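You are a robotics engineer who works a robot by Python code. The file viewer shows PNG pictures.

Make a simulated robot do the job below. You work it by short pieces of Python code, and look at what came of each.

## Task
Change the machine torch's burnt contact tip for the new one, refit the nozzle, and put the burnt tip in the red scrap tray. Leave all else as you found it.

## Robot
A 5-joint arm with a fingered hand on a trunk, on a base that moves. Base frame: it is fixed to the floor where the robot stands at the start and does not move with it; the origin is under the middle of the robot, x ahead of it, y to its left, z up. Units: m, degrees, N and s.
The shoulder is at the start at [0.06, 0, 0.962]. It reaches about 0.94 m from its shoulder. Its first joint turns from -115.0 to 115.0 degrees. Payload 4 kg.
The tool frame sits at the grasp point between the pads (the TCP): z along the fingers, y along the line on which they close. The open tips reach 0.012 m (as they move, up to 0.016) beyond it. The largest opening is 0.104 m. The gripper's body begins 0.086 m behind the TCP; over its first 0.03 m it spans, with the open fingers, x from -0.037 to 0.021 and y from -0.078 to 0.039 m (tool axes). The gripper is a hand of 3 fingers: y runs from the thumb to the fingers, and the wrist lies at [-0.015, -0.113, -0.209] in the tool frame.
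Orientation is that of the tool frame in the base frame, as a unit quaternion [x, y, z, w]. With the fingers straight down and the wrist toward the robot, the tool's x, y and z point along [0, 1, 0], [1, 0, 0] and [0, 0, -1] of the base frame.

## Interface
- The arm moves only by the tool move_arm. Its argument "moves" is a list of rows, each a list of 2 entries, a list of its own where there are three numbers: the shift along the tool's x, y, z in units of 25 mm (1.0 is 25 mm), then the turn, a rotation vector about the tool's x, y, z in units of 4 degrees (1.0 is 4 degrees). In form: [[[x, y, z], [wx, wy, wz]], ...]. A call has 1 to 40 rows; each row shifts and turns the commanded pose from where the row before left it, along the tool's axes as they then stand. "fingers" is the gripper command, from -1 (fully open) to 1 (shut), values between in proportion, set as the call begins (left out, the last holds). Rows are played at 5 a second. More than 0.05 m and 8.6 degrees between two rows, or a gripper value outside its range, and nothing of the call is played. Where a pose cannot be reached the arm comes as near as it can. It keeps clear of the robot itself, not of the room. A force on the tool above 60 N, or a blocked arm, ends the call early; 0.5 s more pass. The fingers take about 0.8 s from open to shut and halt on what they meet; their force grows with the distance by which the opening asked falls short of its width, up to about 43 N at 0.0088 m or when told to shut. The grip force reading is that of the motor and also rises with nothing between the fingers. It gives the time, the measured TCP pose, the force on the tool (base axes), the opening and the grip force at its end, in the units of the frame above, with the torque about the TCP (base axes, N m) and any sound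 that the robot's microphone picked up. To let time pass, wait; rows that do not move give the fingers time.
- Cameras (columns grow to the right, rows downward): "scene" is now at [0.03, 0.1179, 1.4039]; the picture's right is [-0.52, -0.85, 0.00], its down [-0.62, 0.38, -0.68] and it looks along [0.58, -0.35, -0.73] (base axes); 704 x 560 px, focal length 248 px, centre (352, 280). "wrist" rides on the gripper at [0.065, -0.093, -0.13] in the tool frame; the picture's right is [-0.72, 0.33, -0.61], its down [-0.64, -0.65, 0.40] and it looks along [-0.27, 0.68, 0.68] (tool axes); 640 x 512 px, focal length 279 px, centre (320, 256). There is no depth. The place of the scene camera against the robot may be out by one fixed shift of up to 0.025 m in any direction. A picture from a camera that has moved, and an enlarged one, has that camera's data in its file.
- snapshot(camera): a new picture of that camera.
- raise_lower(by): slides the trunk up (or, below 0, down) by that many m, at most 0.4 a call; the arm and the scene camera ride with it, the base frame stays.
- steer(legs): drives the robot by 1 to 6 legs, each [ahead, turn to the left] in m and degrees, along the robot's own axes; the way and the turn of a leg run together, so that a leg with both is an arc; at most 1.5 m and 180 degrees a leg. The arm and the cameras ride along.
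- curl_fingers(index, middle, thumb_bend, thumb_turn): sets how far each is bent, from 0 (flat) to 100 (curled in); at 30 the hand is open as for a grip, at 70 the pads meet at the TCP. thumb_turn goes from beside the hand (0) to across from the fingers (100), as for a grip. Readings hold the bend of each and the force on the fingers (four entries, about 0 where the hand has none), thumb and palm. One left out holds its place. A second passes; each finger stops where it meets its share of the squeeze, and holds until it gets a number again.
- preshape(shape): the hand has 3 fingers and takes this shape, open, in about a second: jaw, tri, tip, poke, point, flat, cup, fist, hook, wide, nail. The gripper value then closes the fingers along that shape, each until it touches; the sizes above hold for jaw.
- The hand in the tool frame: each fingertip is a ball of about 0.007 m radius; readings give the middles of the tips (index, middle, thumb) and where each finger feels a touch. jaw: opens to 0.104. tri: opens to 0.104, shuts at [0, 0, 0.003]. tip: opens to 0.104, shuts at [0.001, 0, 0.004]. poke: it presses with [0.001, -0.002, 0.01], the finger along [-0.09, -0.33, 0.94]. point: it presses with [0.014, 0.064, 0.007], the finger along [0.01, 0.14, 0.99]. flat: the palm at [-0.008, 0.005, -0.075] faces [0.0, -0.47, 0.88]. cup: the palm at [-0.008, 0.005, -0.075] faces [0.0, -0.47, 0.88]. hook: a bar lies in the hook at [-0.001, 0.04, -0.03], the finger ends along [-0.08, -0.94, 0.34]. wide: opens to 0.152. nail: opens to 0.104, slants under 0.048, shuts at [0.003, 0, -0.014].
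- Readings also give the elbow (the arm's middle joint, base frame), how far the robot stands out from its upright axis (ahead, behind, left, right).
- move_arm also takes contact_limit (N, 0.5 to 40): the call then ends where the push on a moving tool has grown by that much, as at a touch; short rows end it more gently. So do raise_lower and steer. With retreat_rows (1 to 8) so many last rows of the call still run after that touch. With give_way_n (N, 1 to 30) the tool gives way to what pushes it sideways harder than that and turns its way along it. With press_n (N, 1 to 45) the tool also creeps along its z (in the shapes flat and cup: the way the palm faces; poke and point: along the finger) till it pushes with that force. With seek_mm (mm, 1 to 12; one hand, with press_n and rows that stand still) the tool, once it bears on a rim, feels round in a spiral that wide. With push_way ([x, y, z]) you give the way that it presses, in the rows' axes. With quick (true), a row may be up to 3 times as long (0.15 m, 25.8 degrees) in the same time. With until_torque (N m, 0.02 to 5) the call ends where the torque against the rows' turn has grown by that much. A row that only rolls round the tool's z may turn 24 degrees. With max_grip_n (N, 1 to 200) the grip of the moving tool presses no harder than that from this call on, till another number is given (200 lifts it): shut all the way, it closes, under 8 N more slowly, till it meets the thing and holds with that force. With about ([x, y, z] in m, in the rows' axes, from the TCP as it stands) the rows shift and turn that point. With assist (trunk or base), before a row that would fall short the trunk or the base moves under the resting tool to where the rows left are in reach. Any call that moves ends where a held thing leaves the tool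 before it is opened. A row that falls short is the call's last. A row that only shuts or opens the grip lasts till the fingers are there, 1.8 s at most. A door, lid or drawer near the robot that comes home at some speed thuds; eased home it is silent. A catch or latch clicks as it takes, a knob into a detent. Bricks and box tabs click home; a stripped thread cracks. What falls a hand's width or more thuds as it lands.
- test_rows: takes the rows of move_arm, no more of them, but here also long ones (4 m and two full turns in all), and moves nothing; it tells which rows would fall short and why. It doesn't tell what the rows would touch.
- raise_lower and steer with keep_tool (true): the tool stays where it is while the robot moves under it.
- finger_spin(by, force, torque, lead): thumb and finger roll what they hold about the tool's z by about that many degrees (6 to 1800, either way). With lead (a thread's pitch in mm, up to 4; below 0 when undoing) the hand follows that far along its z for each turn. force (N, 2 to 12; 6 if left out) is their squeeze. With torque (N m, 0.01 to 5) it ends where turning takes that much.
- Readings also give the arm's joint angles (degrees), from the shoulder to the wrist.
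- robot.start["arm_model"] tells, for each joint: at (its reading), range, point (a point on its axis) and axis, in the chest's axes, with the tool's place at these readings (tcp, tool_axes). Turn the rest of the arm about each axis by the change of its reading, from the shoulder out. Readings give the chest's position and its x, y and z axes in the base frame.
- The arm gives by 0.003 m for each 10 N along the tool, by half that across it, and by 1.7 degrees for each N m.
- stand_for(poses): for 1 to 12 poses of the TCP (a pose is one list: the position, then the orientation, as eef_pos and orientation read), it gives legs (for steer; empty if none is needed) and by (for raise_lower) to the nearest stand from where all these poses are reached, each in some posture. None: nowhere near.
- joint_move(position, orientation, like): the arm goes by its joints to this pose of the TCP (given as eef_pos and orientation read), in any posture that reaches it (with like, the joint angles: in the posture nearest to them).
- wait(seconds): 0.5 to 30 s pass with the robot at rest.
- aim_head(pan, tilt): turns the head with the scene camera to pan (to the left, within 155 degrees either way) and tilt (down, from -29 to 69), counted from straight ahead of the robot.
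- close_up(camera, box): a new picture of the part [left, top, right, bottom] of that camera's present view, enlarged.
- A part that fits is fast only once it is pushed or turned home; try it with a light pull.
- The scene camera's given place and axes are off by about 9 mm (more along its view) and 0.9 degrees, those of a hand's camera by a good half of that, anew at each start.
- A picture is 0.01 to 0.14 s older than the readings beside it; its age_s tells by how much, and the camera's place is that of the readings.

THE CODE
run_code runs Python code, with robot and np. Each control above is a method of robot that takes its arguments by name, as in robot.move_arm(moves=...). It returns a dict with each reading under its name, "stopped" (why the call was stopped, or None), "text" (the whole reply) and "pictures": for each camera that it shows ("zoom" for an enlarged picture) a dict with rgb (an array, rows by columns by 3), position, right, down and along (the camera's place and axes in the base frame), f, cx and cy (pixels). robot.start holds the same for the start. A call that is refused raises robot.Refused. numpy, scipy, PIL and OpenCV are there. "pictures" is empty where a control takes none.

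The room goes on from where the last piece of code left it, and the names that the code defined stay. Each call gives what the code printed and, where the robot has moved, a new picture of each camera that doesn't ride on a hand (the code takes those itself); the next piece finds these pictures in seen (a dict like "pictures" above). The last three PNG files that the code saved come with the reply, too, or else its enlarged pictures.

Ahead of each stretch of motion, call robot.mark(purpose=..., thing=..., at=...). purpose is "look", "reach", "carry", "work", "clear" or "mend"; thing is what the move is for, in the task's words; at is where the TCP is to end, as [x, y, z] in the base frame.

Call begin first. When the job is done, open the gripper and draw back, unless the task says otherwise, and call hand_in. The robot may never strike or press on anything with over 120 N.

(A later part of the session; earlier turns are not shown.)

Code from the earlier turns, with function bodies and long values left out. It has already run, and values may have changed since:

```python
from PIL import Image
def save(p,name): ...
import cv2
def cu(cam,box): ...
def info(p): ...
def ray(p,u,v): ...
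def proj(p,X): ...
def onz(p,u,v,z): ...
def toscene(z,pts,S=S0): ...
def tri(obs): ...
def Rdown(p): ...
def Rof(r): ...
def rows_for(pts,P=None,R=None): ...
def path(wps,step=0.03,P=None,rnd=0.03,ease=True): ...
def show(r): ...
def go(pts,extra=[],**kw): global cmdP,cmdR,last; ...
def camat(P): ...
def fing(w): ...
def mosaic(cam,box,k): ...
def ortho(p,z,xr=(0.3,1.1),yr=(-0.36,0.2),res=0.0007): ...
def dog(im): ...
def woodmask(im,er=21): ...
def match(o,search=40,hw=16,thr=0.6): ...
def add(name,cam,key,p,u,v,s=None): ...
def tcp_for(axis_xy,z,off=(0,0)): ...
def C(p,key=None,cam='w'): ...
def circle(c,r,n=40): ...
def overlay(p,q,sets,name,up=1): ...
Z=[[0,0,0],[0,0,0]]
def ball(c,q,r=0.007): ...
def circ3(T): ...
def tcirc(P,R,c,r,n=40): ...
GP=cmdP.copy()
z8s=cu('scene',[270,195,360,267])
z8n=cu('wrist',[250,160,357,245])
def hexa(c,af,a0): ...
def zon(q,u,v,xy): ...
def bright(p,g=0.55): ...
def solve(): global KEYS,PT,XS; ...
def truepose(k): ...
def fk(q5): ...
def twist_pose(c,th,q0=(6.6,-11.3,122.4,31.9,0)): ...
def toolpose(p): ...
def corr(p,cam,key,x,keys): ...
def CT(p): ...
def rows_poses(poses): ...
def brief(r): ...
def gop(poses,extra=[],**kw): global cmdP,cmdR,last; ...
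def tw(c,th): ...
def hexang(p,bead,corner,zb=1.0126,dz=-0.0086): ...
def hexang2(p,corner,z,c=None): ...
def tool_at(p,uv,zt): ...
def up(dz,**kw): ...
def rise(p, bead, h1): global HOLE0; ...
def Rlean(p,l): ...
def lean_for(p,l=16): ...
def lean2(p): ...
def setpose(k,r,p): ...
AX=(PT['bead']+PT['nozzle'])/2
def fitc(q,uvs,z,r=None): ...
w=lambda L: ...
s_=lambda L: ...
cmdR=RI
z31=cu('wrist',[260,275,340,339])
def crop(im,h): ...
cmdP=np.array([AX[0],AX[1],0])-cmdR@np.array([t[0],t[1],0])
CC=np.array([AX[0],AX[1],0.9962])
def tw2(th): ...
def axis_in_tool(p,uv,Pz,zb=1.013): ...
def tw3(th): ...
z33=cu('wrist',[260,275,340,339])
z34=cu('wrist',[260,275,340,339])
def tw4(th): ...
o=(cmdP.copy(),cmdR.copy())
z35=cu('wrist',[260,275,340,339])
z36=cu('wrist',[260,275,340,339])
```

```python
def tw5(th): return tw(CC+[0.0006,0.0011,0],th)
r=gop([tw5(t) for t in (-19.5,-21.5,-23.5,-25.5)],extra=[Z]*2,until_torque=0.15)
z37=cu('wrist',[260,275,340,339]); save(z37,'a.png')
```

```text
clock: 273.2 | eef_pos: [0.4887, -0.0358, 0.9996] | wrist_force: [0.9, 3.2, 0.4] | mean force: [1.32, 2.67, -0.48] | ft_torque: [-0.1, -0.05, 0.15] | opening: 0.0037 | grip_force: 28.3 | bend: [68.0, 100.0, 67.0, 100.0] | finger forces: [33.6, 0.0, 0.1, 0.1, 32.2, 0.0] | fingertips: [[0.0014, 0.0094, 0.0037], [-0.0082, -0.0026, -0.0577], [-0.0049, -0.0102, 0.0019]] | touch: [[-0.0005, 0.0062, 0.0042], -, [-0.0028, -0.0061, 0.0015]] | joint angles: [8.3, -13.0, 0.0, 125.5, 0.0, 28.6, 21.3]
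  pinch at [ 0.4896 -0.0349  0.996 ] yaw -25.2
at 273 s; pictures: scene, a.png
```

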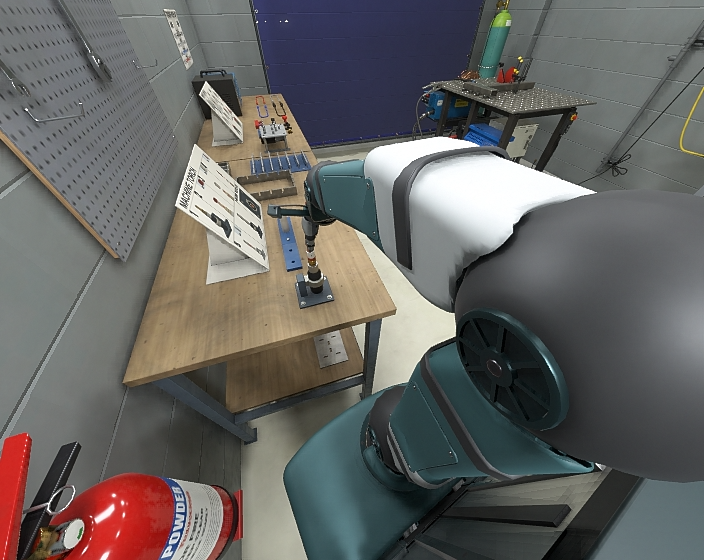

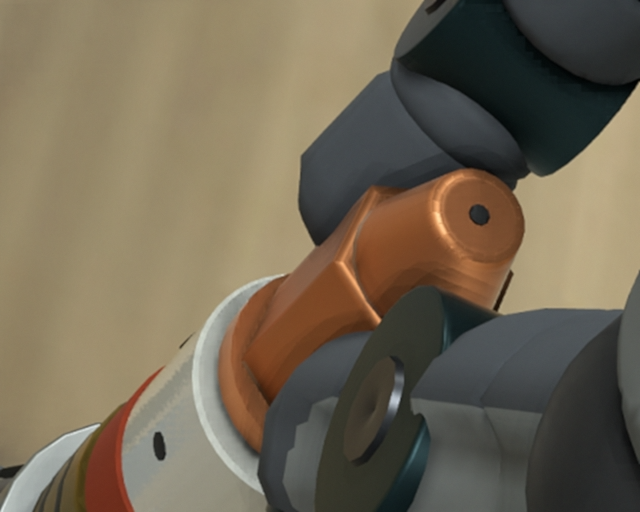

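```python
print(hexang(z37,(479,215),(337,262),zb=1.013),hexang(z37,(479,215),(372,185),zb=1.013),hexang(z37,(479,215),(243,360),zb=1.013,dz=-0.0276))
```

```text
(np.float64(96.2), np.float64(0.0072)) (np.float64(36.5), np.float64(0.0071)) (np.float64(95.2), np.float64(0.0072))
at 273 s; pictures: none, as the robot has not moved
```

```python
NZ=onz(C(z8n,8),452,100.5,0.9123); print(NZ,onz(C(z8s,0,'s'),92.5,130,0.9123),tri([(C(z8n,8),452,100.5),(C(z8s,0,'s'),92.5,130)]),GP)
o=(cmdP.copy(),cmdR.copy()); c0=CC+[0.0006,0.0011,0]
g=tcp_for(NZ,0.945,(-0.0005,0.002))
poses=[o,o,o]+[tw(c0+[0,0,dz],th) for dz,th in ((0.003,-25),(0.011,-22),(0.023,-17),(0.037,-11.5))]
p0=tw(c0+[0.004,0,0.052],-6.8)[0]
pts=[p0]+path([(0.62,-0.045,1.06),g+[-0.012,0,0.06],g],P=p0,step=0.035,rnd=0.08)
poses+=[(p,Rdown(p)) for p in pts]
t=robot.test_rows(moves=rows_poses(poses)[0])['text']; assert t.startswith('every'),t
robot.mark(purpose='clear',thing='new contact tip',at=list(map(float,p0)))
r=gop(poses[:8],fingers=fing(0.04))
z38=cu('wrist',[220,290,327,375]); save(z38,'c.png'); R38=r
robot.mark(purpose='reach',thing='nozzle',at=[float(g[0]),float(g[1]),0.882])
r=gop(poses[8:])
r=robot.preshape(shape='jaw'); brief(r); R39=r
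z39=cu('wrist',[200,270,360,398]); save(z39,'a.png')
z39s=cu('scene',[255,180,335,244]); save(z39s,'b.png')
```

```text
[ 0.8101 -0.0616  0.9123] [ 0.8108 -0.062   0.9123] (array([ 0.8015, -0.0597,  0.9179]), [0.0002, 0.0002]) [ 0.8083 -0.0601  0.8835]
clock: 276.1 | eef_pos: [0.4915, -0.0355, 1.0525] | wrist_force: [0.2, 0.3, -0.6] | ft_torque: [-0.01, -0.02, -0.02] | opening: 0.0414 | grip_force: 0.1 | bend: [54.0, 93.0, 54.0, 100.0] | finger forces: [0.1, 0.1, 0.0, 0.0, 0.0, 0.0] | fingertips: [[-0.0001, 0.0277, 0.0039], [-0.009, -0.0046, -0.0474], [-0.0003, -0.0285, 0.0031]] | joint angles: [6.6, -12.0, 0.0, 114.4, 0.0, 40.8, 0.0]
  pinch at [ 0.4919 -0.0353  1.0487] yaw -6.6
clock: 279.1 | eef_pos: [0.8086, -0.0604, 0.945] | wrist_force: [-0.6, 0.1, -0.1] | ft_torque: [-0.01, 0.0, 0.02] | opening: 0.0414 | grip_force: 0.0 | bend: [54.0, 93.0, 54.0, 100.0] | finger forces: [0.1, 0.0, 0.0, 0.0, 0.0, 0.1] | fingertips: [[-0.0001, 0.0277, 0.0039], [-0.009, -0.0046, -0.0474], [-0.0003, -0.0285, 0.0031]] | joint angles: [5.8, 49.1, 0.0, 47.1, 0.0, 47.0, 0.1]
  pinch at [ 0.809  -0.0601  0.9412] yaw -6.0
clock: 280.0 | eef_pos: [0.8086, -0.0607, 0.9451] | wrist_force: [0.5, 0.4, -0.5] | ft_torque: [-0.02, 0.04, 0.0] | opening: 0.0945 | grip_force: 0.0 | bend: [31.0, 34.0, 34.0, 98.0] | finger forces: [0.1, 0.0, 0.0, 0.0, 0.0, 0.1] | fingertips: [[0.0056, 0.0571, 0.0028], [-0.0111, 0.0544, 0.005], [-0.0002, -0.0582, 0.0022]] | joint angles: [5.8, 49.1, 0.0, 47.2, 0.0, 46.9, 0.1]
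at 282 s; pictures: scene, c.png, a.png, b.png
```

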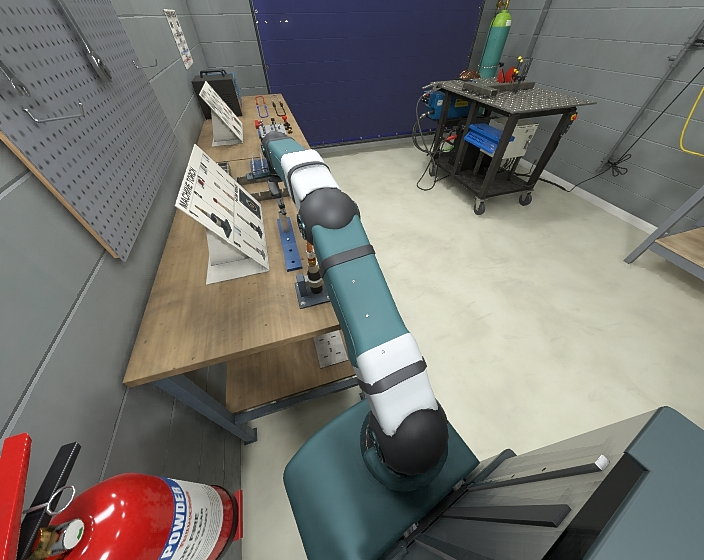

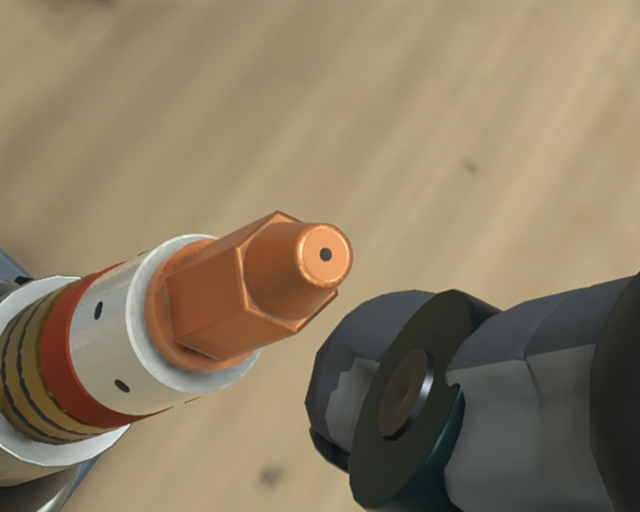

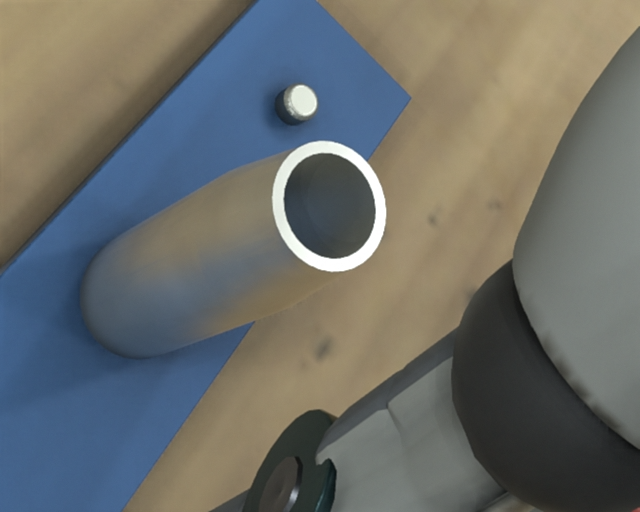

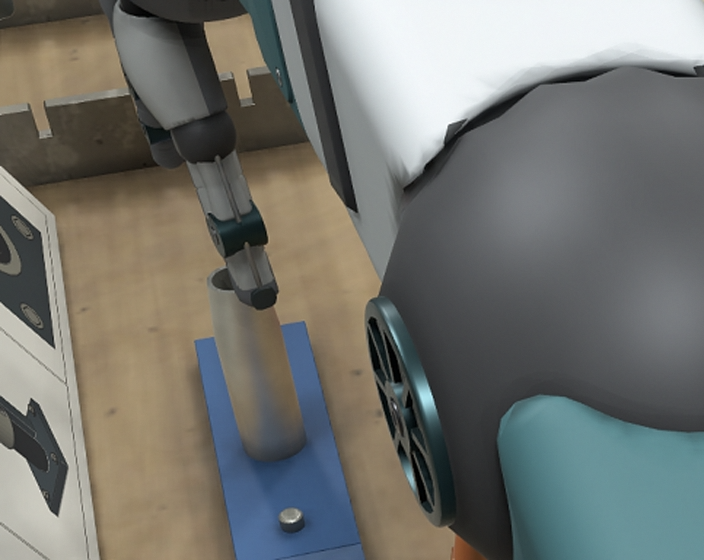

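```python
Pz=(0.945+0.9451+toolpose(z39)[0][2])/3
t=tool_at(z39,(329.5,206),Pz-0.9123); print(Pz,t)
print(fitc(CT(z39),[(88,272),(81,298),(90,330),(112,351),(140,357)],Pz-0.8323,0.013))
g=cmdP+cmdR@np.array([t[0]+0.0008,t[1]-0.002,0]); g[2]=0.8815+(cmdP[2]-Pz)
r=gop([(p,Rdown(p)) for p in path([np.array([g[0],g[1],0.925]),g],step=0.018,rnd=0.01)],fingers=fing(0.046))
z40=cu('wrist',[220,220,380,348]); save(z40,'a.png')
```

```text
0.9446571912986799 [-0.0004  0.0019  0.0324]
(array([-0.0005,  0.0022,  0.005 ]), np.float64(0.0002))
clock: 285.2 | eef_pos: [0.8087, -0.0615, 0.8801] | wrist_force: [0.4, -0.7, 0.9] | ft_torque: [0.0, -0.01, 0.01] | opening: 0.0437 | grip_force: 0.1 | bend: [55.0, 54.0, 53.0, 100.0] | finger forces: [0.1, 0.0, 0.0, 0.0, 0.0, 0.1] | fingertips: [[0.0061, 0.027, 0.004], [-0.0102, 0.0297, 0.0033], [0.0005, -0.028, 0.0023]] | joint angles: [5.8, 50.6, 0.0, 54.7, 0.0, 37.9, 0.1]
  pinch at [ 0.8091 -0.0612  0.8763] yaw -6.0
at 285 s; pictures: scene, a.png
```

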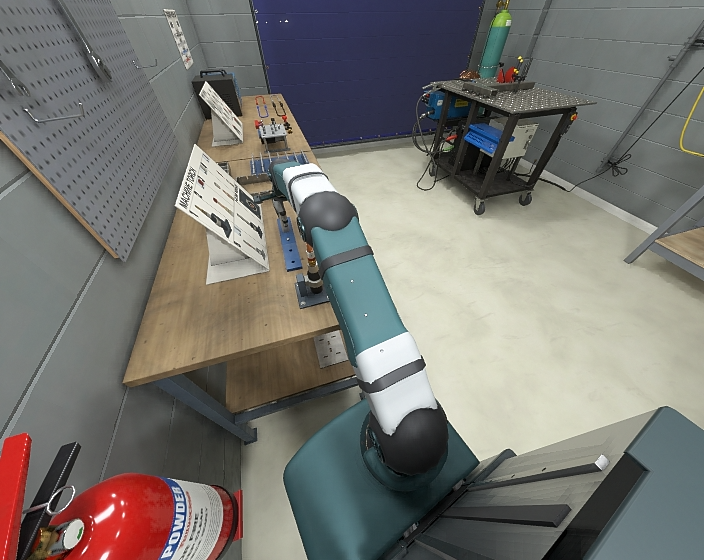

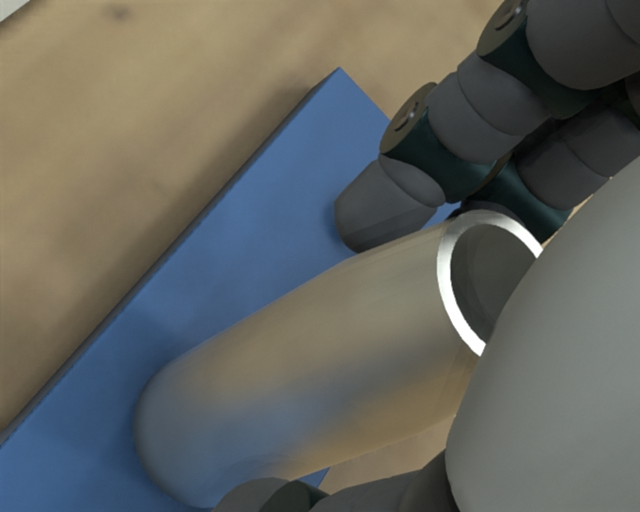

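```python
print(fitc(CT(z40),[(150,381),(135,420),(143,463),(170,494)],0.8812-0.8323,0.013),fitc(CT(z40),[(437,262),(447,225),(480,209),(515,220),(446,310),(470,347)],0.8812-0.9123,0.011))
r=gop([],extra=[Z]*3,fingers=1.0,max_grip_n=8)
print(circ3(r['touch']),circ3(r['fingertips']))
z41=cu('wrist',[220,240,380,368]); save(z41,'a.png')
```

```text
(array([-0.0005,  0.0017,  0.005 ]), np.float64(0.0)) (array([-0.0005,  0.002 ,  0.005 ]), np.float64(0.0002))
clock: 286.8 | eef_pos: [0.8087, -0.0614, 0.8801] | wrist_force: [-1.2, -0.1, -1.1] | mean force: [0.16, -0.01, 0.11] | ft_torque: [-0.02, 0.01, -0.01] | opening: 0.0185 | grip_force: 6.1 | bend: [62.0, 63.0, 62.0, 100.0] | finger forces: [4.5, 1.3, 0.0, 0.1, 6.3, 0.1] | fingertips: [[0.0077, 0.0163, 0.0035], [-0.0109, 0.0163, 0.0041], [0.0, -0.0183, 0.0022]] | touch: [[0.0037, 0.0128, 0.003], [-0.0078, 0.0105, 0.0037], [0.0004, -0.0125, 0.0031]] | joint angles: [5.8, 50.6, 0.0, 54.7, 0.0, 37.9, 0.1]
  pinch at [ 0.8091 -0.0611  0.8763] yaw -6.0
(array([0.0002, 0.0004]), np.float64(0.0128925952189461)) (array([-0.0016,  0.0002]), np.float64(0.01858187376085448))
at 287 s; pictures: scene, a.png
```

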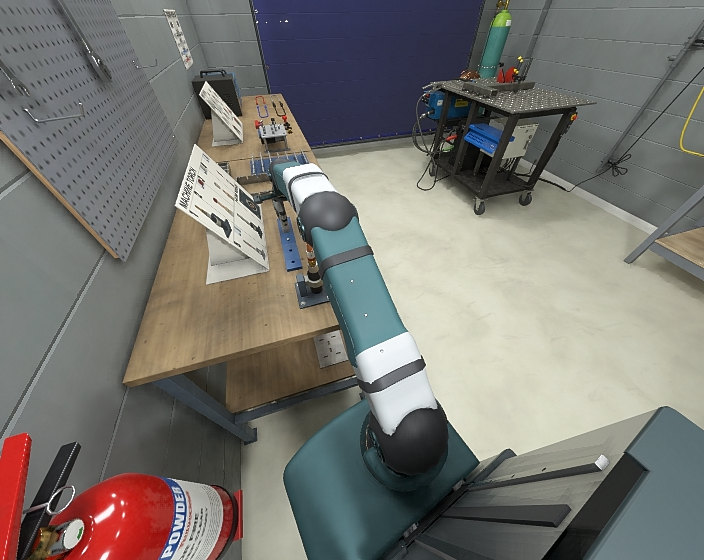

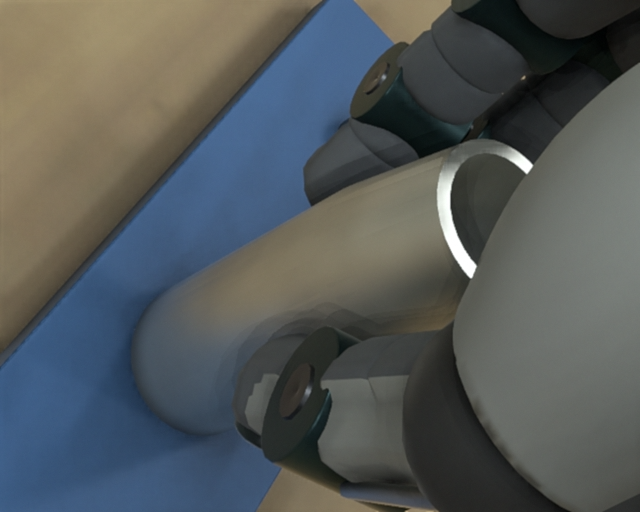

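```python
cmdP=np.array([0.8087,-0.0613,0.8810])
g=tcp_for(AX,1.073,(-0.001,0.0005))
robot.mark(purpose='carry',thing='nozzle',at=[float(g[0]),float(g[1]),0.986])
p0=cmdP+[0,0,0.012]
pts=[cmdP.copy(),cmdP.copy(),cmdP+[0,0,0.002],cmdP+[0,0,0.006],p0]+path([p0+[-0.008,0.001,0.08],(0.62,-0.045,1.09),g+[0,0,0.025],g],P=p0,step=0.032,rnd=0.06)
poses=[(p,Rdown(p)) for p in pts]; print(np.array(pts)[-5:])
t=robot.test_rows(moves=rows_poses(poses)[0])['text']; assert t.startswith('every'),t
r=gop(poses,fingers=1.0,max_grip_n=20); R42=r
print(circ3(r['touch']),circ3(r['fingertips']))
z42=cu('wrist',[200,260,360,388]); save(z42,'a.png')
z42s=cu('scene',[280,210,340,258]); save(z42s,'b.png')
```

```text
[[ 0.5635 -0.0406  1.0933]
 [ 0.5325 -0.0382  1.0953]
 [ 0.5016 -0.0358  1.0971]
 [ 0.4874 -0.0347  1.0839]
 [ 0.4874 -0.0347  1.073 ]]
clock: 291.4 | eef_pos: [0.4875, -0.0338, 1.0737] | wrist_force: [0.0, 0.5, -2.1] | ft_torque: [-0.01, 0.01, -0.01] | opening: 0.0158 | grip_force: 19.7 | bend: [63.0, 64.0, 63.0, 100.0] | finger forces: [14.7, 6.3, 0.0, 0.0, 20.1, 0.0] | fingertips: [[0.0077, 0.0163, 0.0035], [-0.0117, 0.0149, 0.0023], [0.0008, -0.0173, 0.0032]] | touch: [[0.0053, 0.0113, 0.0043], [-0.0084, 0.0103, 0.0031], [0.0006, -0.0119, 0.0029]] | joint angles: [6.6, -13.1, 0.0, 111.9, 0.0, 44.5, -0.1]
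  pinch at [ 0.4879 -0.0335  1.0699] yaw -6.6
(array([-0.0008,  0.0005]), np.float64(0.012437217974455992)) (array([-0.0009,  0.0006]), np.float64(0.017942723603989533))
at 291 s; pictures: scene, a.png, b.png
```

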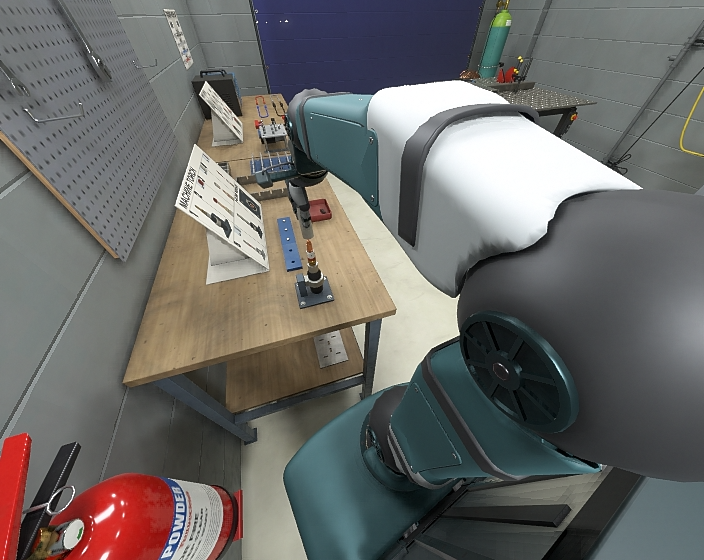

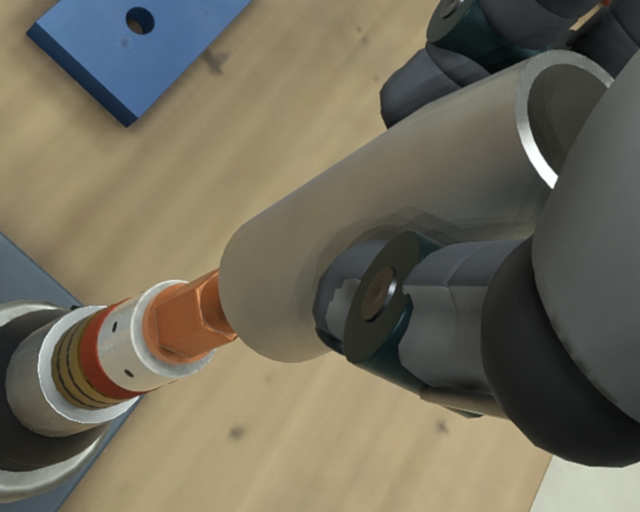

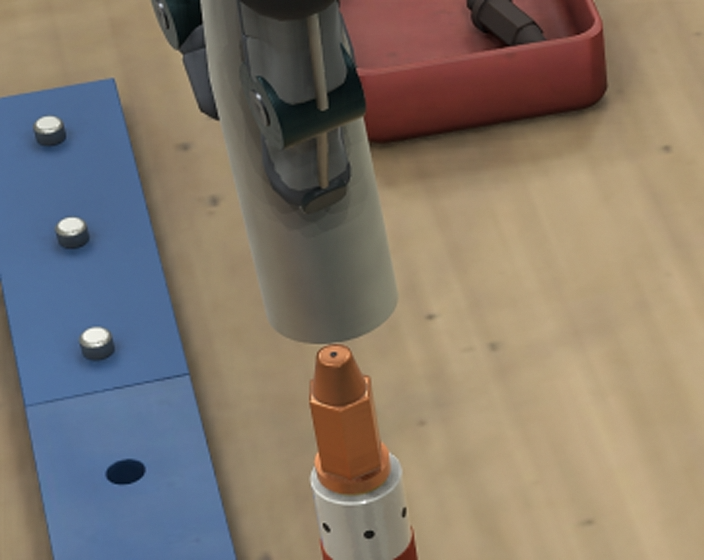

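```python
Pz=(1.073+1.0737+toolpose(z42)[0][2])/3; print(Pz,toolpose(z42)[0])
qt=CT(z42); qs=C(z42s,0,'s')
topW=[(516,100),(521,70),(540,53),(565,50),(595,62),(523,140),(538,170),(552,187)]
botW=[(232,234),(221,260),(219,285),(225,315),(243,343),(268,358),(290,362)]
for dz in (0,0.001,0.002):
    print(dz,'top',fitc(qt,topW,-0.0313+dz,0.011),'bot',fitc(qt,botW,0.0487+dz,0.013))
print('diffuser',fitc(qt,[(131,325),(138,297),(160,281),(178,279),(139,355),(160,375),(185,377)],Pz-0.981,0.0096))
print('shoulder',fitc(qt,[(37,365),(45,332),(68,311),(43,395),(62,416),(92,424),(120,416)],Pz-0.936,0.013))
botS=[(273,323),(290,338),(320,344),(355,339),(383,323),(397,300)]
for dz in (0,0.002): print('bot base',fitc(qs,botS,Pz-0.0487-dz,0.013))
print('tip base',onz(qs,334,355,1.013))
Image.fromarray(cv2.resize(z42['rgb'],None,fx=2,fy=2,interpolation=cv2.INTER_CUBIC)).save('a.png')
```

```text
1.0729807553627524 [ 0.4872 -0.0343  1.0722]
0 top (array([-0.0004,  0.0018,  0.005 ]), np.float64(0.0003)) bot (array([-0.0024, -0.0003,  0.005 ]), np.float64(0.0004))
0.001 top (array([-0.0008,  0.0027,  0.005 ]), np.float64(0.0003)) bot (array([-0.0027,  0.0001,  0.005 ]), np.float64(0.0004))
0.002 top (array([-0.0013,  0.0036,  0.005 ]), np.float64(0.0003)) bot (array([-0.003 ,  0.0005,  0.005 ]), np.float64(0.0004))
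diffuser (array([-0.0007, -0.0003,  0.005 ]), np.float64(0.0004))
shoulder (array([-0.0004, -0.0001,  0.005 ]), np.float64(0.0005))
bot base (array([ 0.489 , -0.0375,  0.005 ]), np.float64(0.0002))
bot base (array([ 0.4914, -0.0383,  0.005 ]), np.float64(0.0003))
tip base [ 0.4875 -0.0356  1.013 ]
at 291 s; pictures: a.png
```

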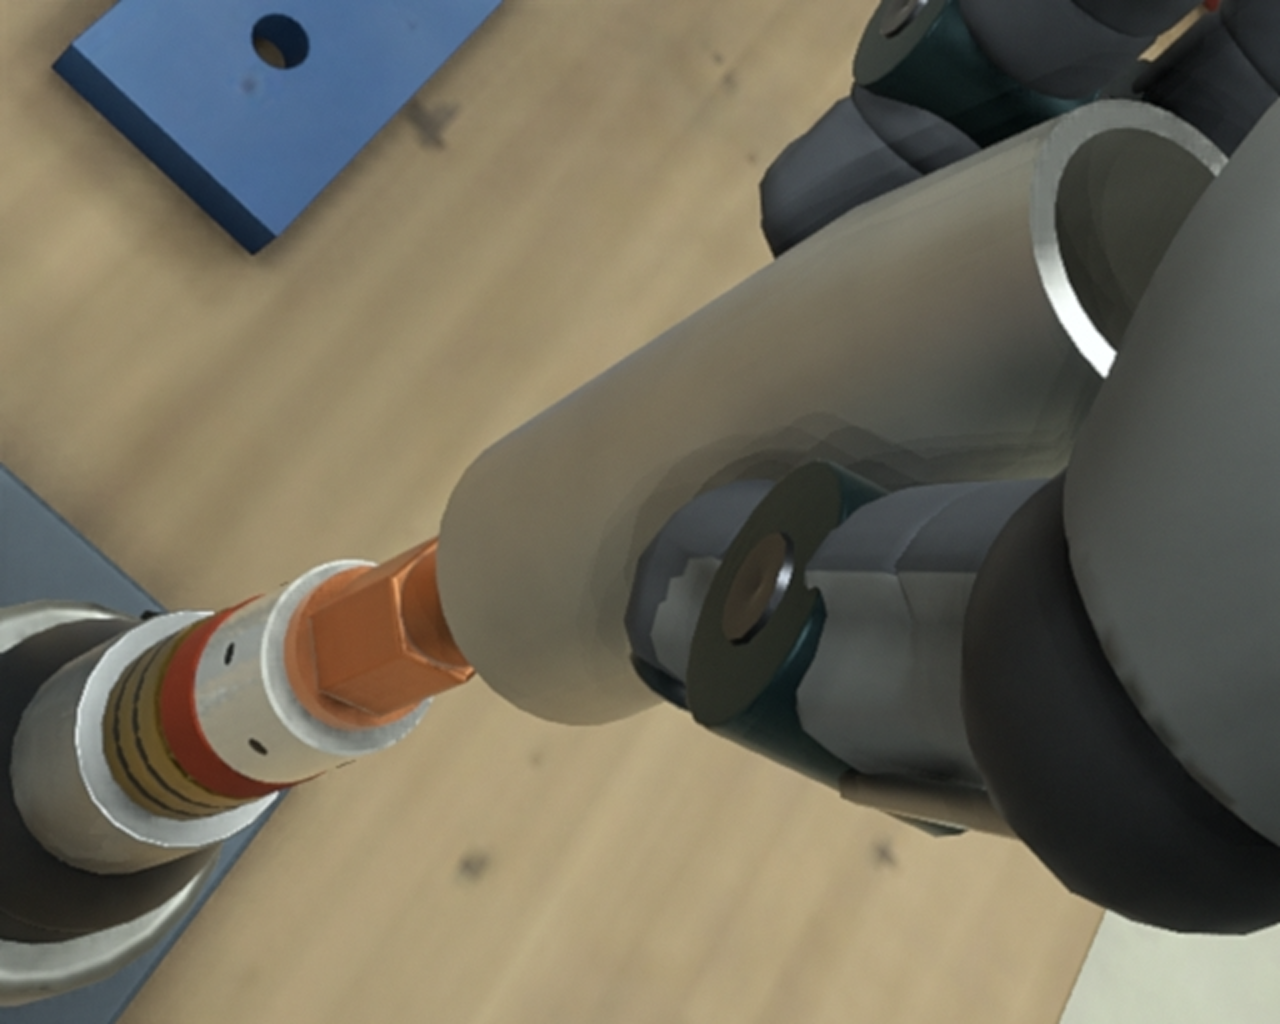

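```python
B0=cmdP.copy(); RB=cmdR.copy()
def np_(z):
    ox=np.interp(z,[0.985,1.004,1.025,1.066,1.073],[0.0005,0.0010,0.0016,0.0016,0]); oy=np.interp(z,[0.985,1.004,1.025,1.066,1.073],[-0.0006,-0.0003,0.0002,0.0002,0])
    p=B0+RB@np.array([ox,oy,0]); p[2]=z; return p,Rdown(p)
r=gop([np_(z) for z in np.arange(1.068,1.0025,-0.005)],contact_limit=5)
z43=cu('wrist',[200,260,360,388]); save(z43,'a.png')
z43s=cu('scene',[280,225,340,273]); save(z43s,'b.png')
```

```text
clock: 294.5 | eef_pos: [0.4875, -0.0329, 1.003] | wrist_force: [1.4, -0.1, -1.7] | ft_torque: [0.04, -0.02, 0.0] | opening: 0.0158 | grip_force: 19.9 | bend: [63.0, 64.0, 63.0, 100.0] | finger forces: [14.5, 7.2, 0.0, 0.0, 20.6, 0.1] | fingertips: [[0.0077, 0.0163, 0.0035], [-0.0117, 0.0149, 0.0023], [-0.0003, -0.0166, 0.0032]] | touch: [[0.0049, 0.0117, 0.0045], [-0.008, 0.0107, 0.0033], [-0.0004, -0.0116, 0.002]] | joint angles: [6.5, -11.3, 0.0, 121.7, 0.0, 32.9, 0.1]
  pinch at [ 0.4879 -0.0326  0.9992] yaw -6.5
at 295 s; pictures: scene, a.png, b.png
```

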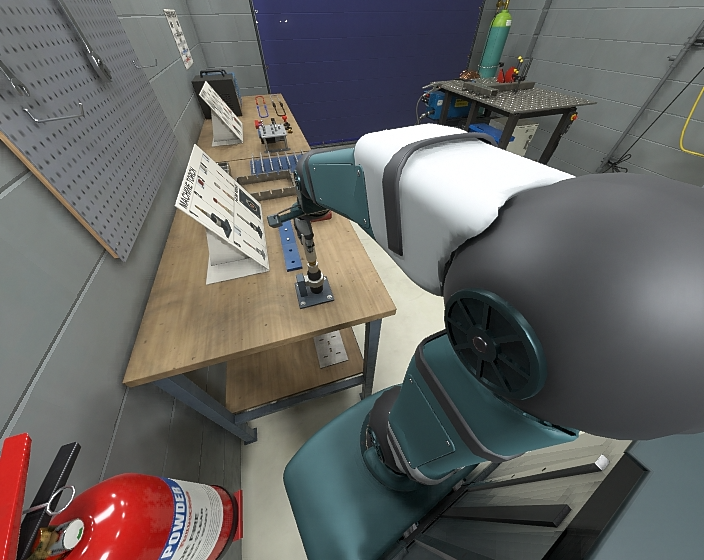

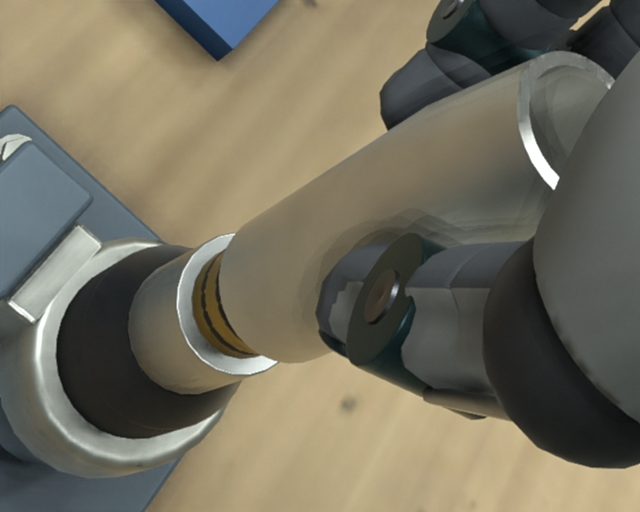

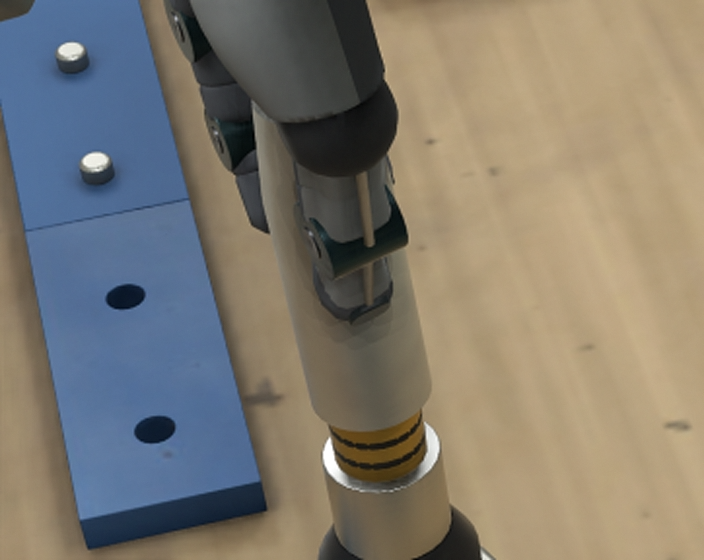

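```python
robot.mark(purpose='work',thing='nozzle',at=[0.4871,-0.0347,0.984])
def np2(z):
    p,_=np_(z); p=p+RB@np.array([np.interp(z,[0.99,1.003],[-0.001,0]),0,0]); return p,Rdown(p)
r=gop([np2(z) for z in (1.000,0.997,0.994,0.991,0.988,0.986,0.984,0.982,0.980)],extra=[Z]*2,contact_limit=16)
z44=cu('wrist',[200,260,360,388]); save(z44,'a.png')
z44s=cu('scene',[280,225,340,273]); save(z44s,'b.png')
```

```text
clock: 296.9 | eef_pos: [0.4869, -0.0344, 0.9869] | wrist_force: [1.3, 1.5, 11.5] | mean force: [1.24, 1.06, 11.75] | ft_torque: [0.03, -0.05, 0.01] | opening: 0.0161 | grip_force: 19.9 | bend: [64.0, 64.0, 63.0, 100.0] | finger forces: [16.6, 7.5, 0.0, 0.1, 21.8, 0.1] | fingertips: [[0.0064, 0.0148, 0.0038], [-0.0117, 0.0149, 0.0023], [-0.0003, -0.0166, 0.0032]] | touch: [[0.0048, 0.0118, 0.0049], [-0.0086, 0.0107, 0.0027], [0.0002, -0.0116, 0.0032]] | joint angles: [6.7, -10.6, 0.0, 124.1, 0.0, 29.2, -0.1]
  pinch at [ 0.4874 -0.0342  0.9831] yaw -6.5
at 297 s; pictures: scene, a.png, b.png
```

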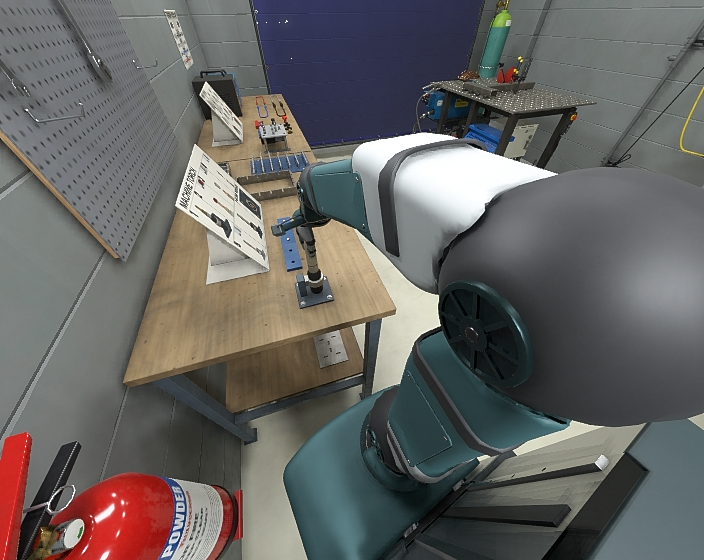

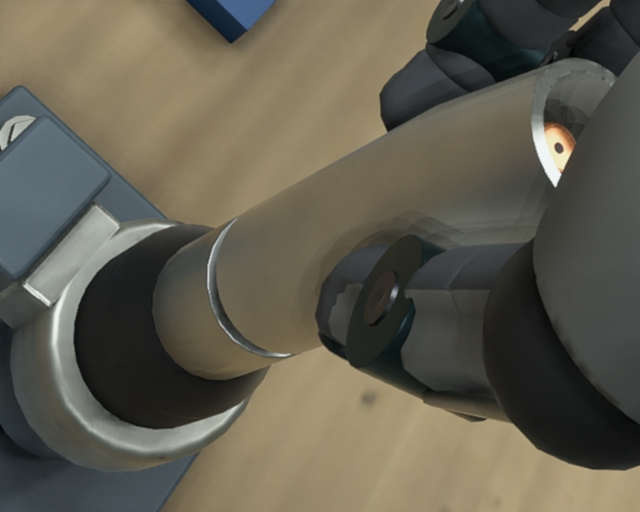

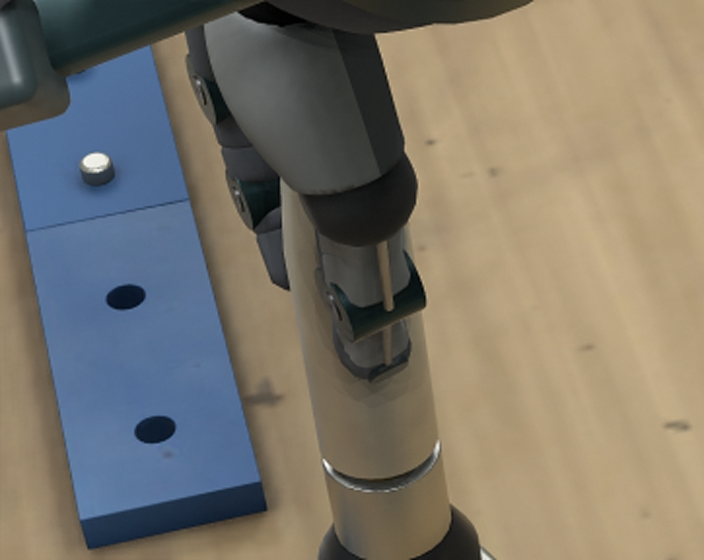

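```python
r=gop([np2(z) for z in (0.9785,0.977,0.9755,0.974)],extra=[Z]*2,contact_limit=12,fingers=1.0,max_grip_n=23)
z45=cu('wrist',[200,260,360,388]); save(z45,'a.png')
z45s=cu('scene',[280,225,340,273]); save(z45s,'b.png')
```

```text
clock: 298.3 | eef_pos: [0.4874, -0.0344, 0.9817] | wrist_force: [-0.2, 2.8, 13.4] | mean force: [0.76, 1.89, 13.67] | ft_torque: [0.05, -0.03, 0.03] | opening: 0.0164 | grip_force: 23.3 | bend: [64.0, 65.0, 63.0, 100.0] | finger forces: [18.4, 9.6, 0.1, 0.1, 24.9, 0.0] | fingertips: [[0.0064, 0.0148, 0.0038], [-0.0107, 0.0149, 0.0033], [-0.0003, -0.0166, 0.0032]] | touch: [[0.0052, 0.0121, 0.0044], [-0.0085, 0.0111, 0.0021], [0.0007, -0.0128, 0.0033]] | joint angles: [6.7, -10.3, 0.0, 124.6, 0.0, 28.3, -0.1] | heard: snap
  pinch at [ 0.4879 -0.0342  0.9779] yaw -6.6
at 298 s; pictures: scene, a.png, b.png
```

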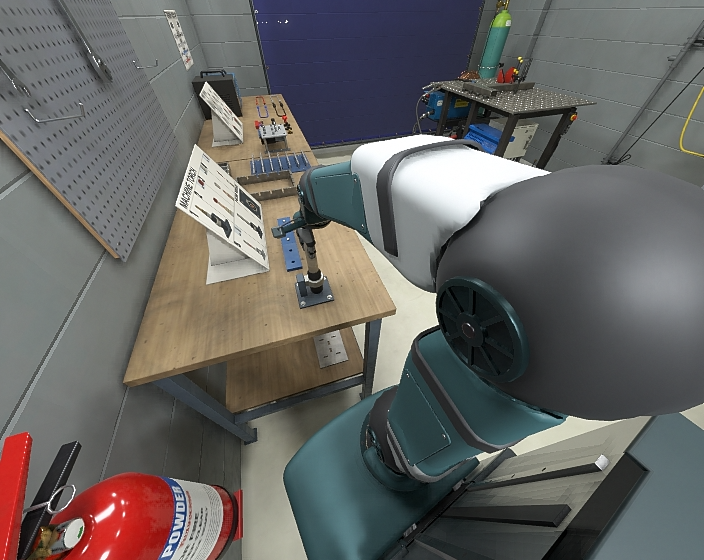

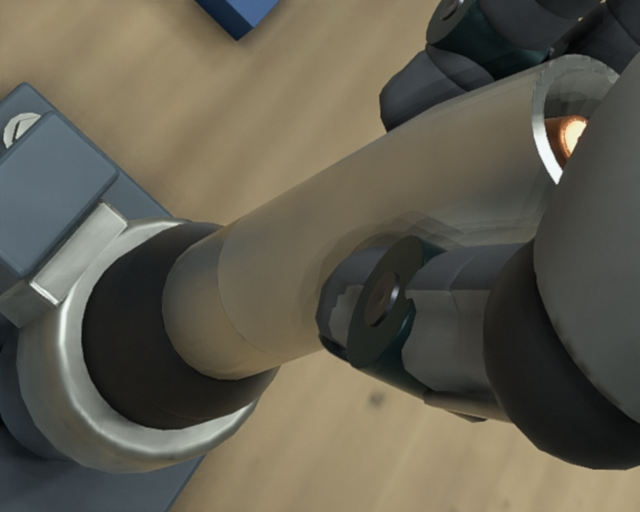

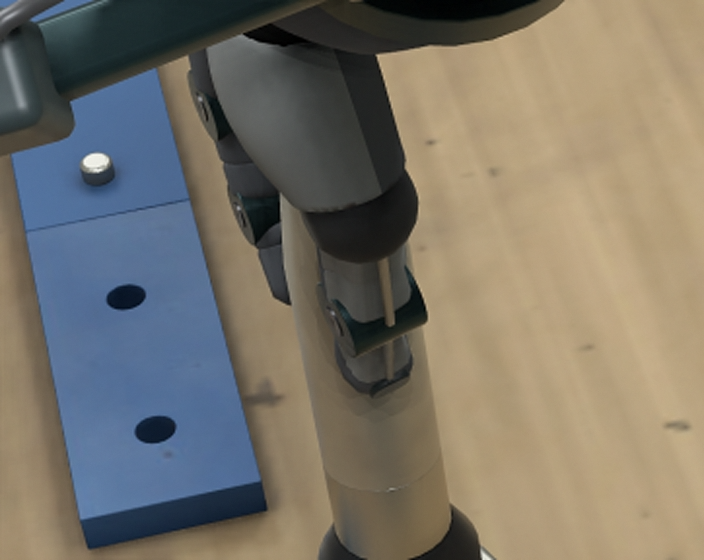

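```python
end=np.array([0.50,-0.15,1.14])
robot.mark(purpose='clear',thing='nozzle',at=list(map(float,end)))
r=gop([np2(z) for z in (0.9775,0.9805)])
p0=cmdP.copy()
pts=[p0,p0,p0]+path([p0+[0,0,0.105],end],step=0.028,rnd=0.04)
poses=[(p,Rdown(p)) for p in pts]
r=gop(poses,fingers=-1.0,max_grip_n=200)
Wf=robot.snapshot(camera='wrist')['pictures']['wrist']
q=C(Wf,None); u=proj(q,[AX[0],AX[1],1.016]); print(u)
zf=cu('wrist',[max(0,u[0]-50),u[1]-40,max(0,u[0]-50)+110,u[1]+48]); 
overlay(zf,C(zf,None),[circle([AX[0],AX[1],1.016],0.011,24)],'a.png',1)
zfs=cu('scene',[280,225,340,315]); save(zfs,'b.png')
save(cu('scene',[255,185,355,265]),'c.png')
```

```text
clock: 299.0 | eef_pos: [0.488, -0.0351, 0.9832] | wrist_force: [1.8, 1.3, 2.9] | ft_torque: [0.06, -0.03, 0.01] | opening: 0.016 | grip_force: 23.2 | bend: [64.0, 65.0, 63.0, 100.0] | finger forces: [18.2, 9.0, 0.0, 0.0, 22.8, 0.0] | fingertips: [[0.0064, 0.0148, 0.0038], [-0.0107, 0.0149, 0.0033], [-0.0003, -0.0166, 0.0032]] | touch: [[0.005, 0.0119, 0.0044], [-0.0086, 0.0107, 0.0027], [0.0006, -0.0129, 0.0031]] | joint angles: [6.7, -10.4, 0.0, 124.3, 0.0, 29.0, -0.1]
  pinch at [ 0.4884 -0.0349  0.9794] yaw -6.6
clock: 304.9 | eef_pos: [0.5004, -0.1491, 1.1382] | wrist_force: [0.0, 0.2, 1.1] | ft_torque: [0.04, 0.02, 0.02] | opening: 0.1005 | grip_force: 0.1 | bend: [30.0, 30.0, 11.0, 97.0] | finger forces: [0.0, 0.0, 0.1, 0.1, 0.0, 0.0] | fingertips: [[0.0057, 0.0583, 0.0038], [-0.01, 0.0599, 0.004], [0.0001, -0.0585, 0.0015]] | joint angles: [20.6, -6.5, 0.0, 95.0, 0.0, 54.8, -0.1]
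  pinch at [ 0.5009 -0.149   1.1344] yaw -20.5
[ 62.4839 331.4141]
at 305 s; pictures: scene, a.png, b.png, c.png
```

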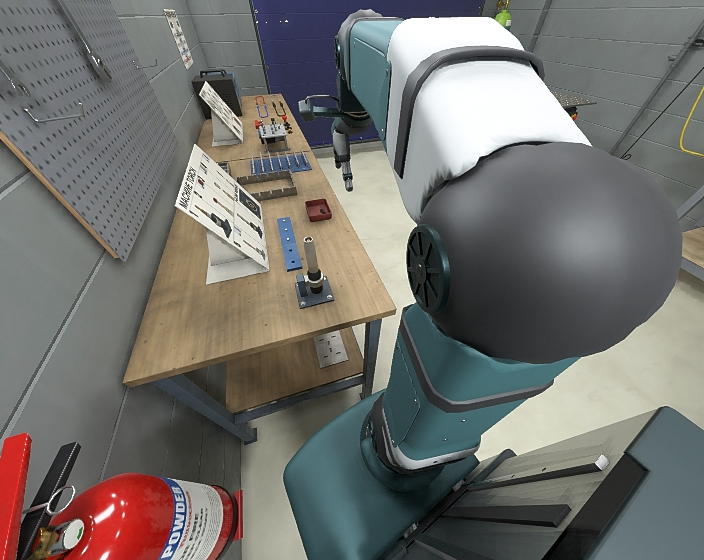

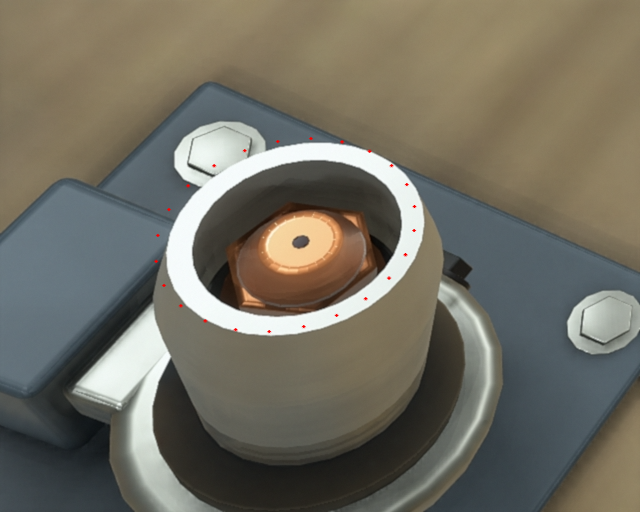

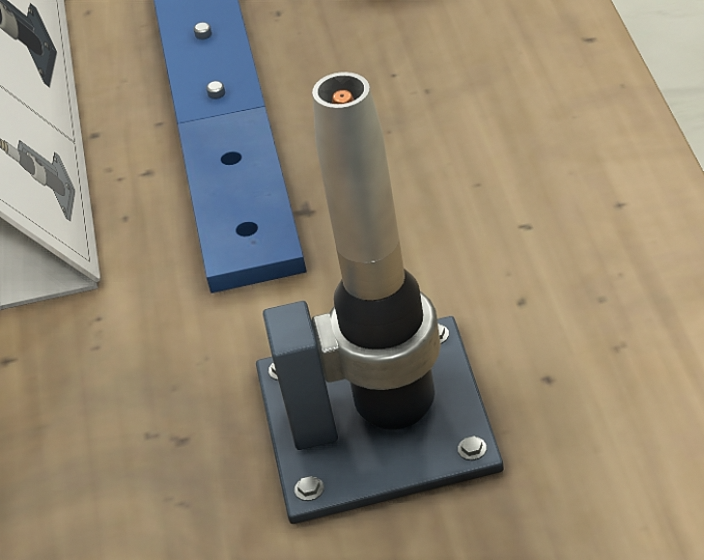

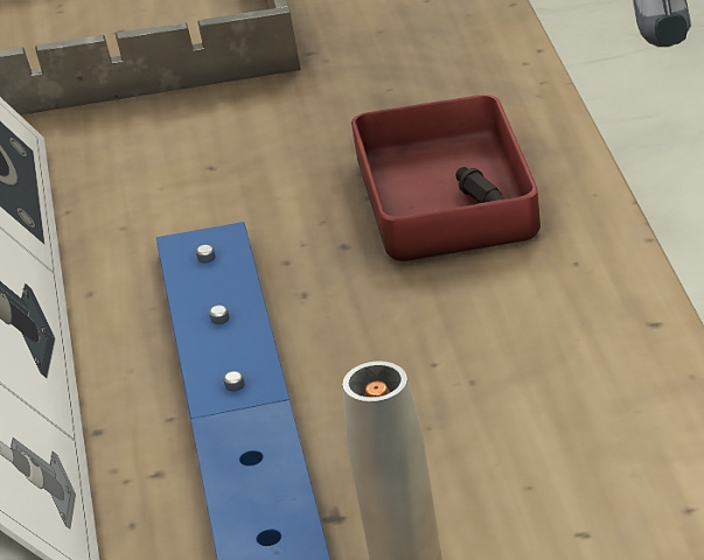

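Request:
hand_in()

```text
Handed in.
```

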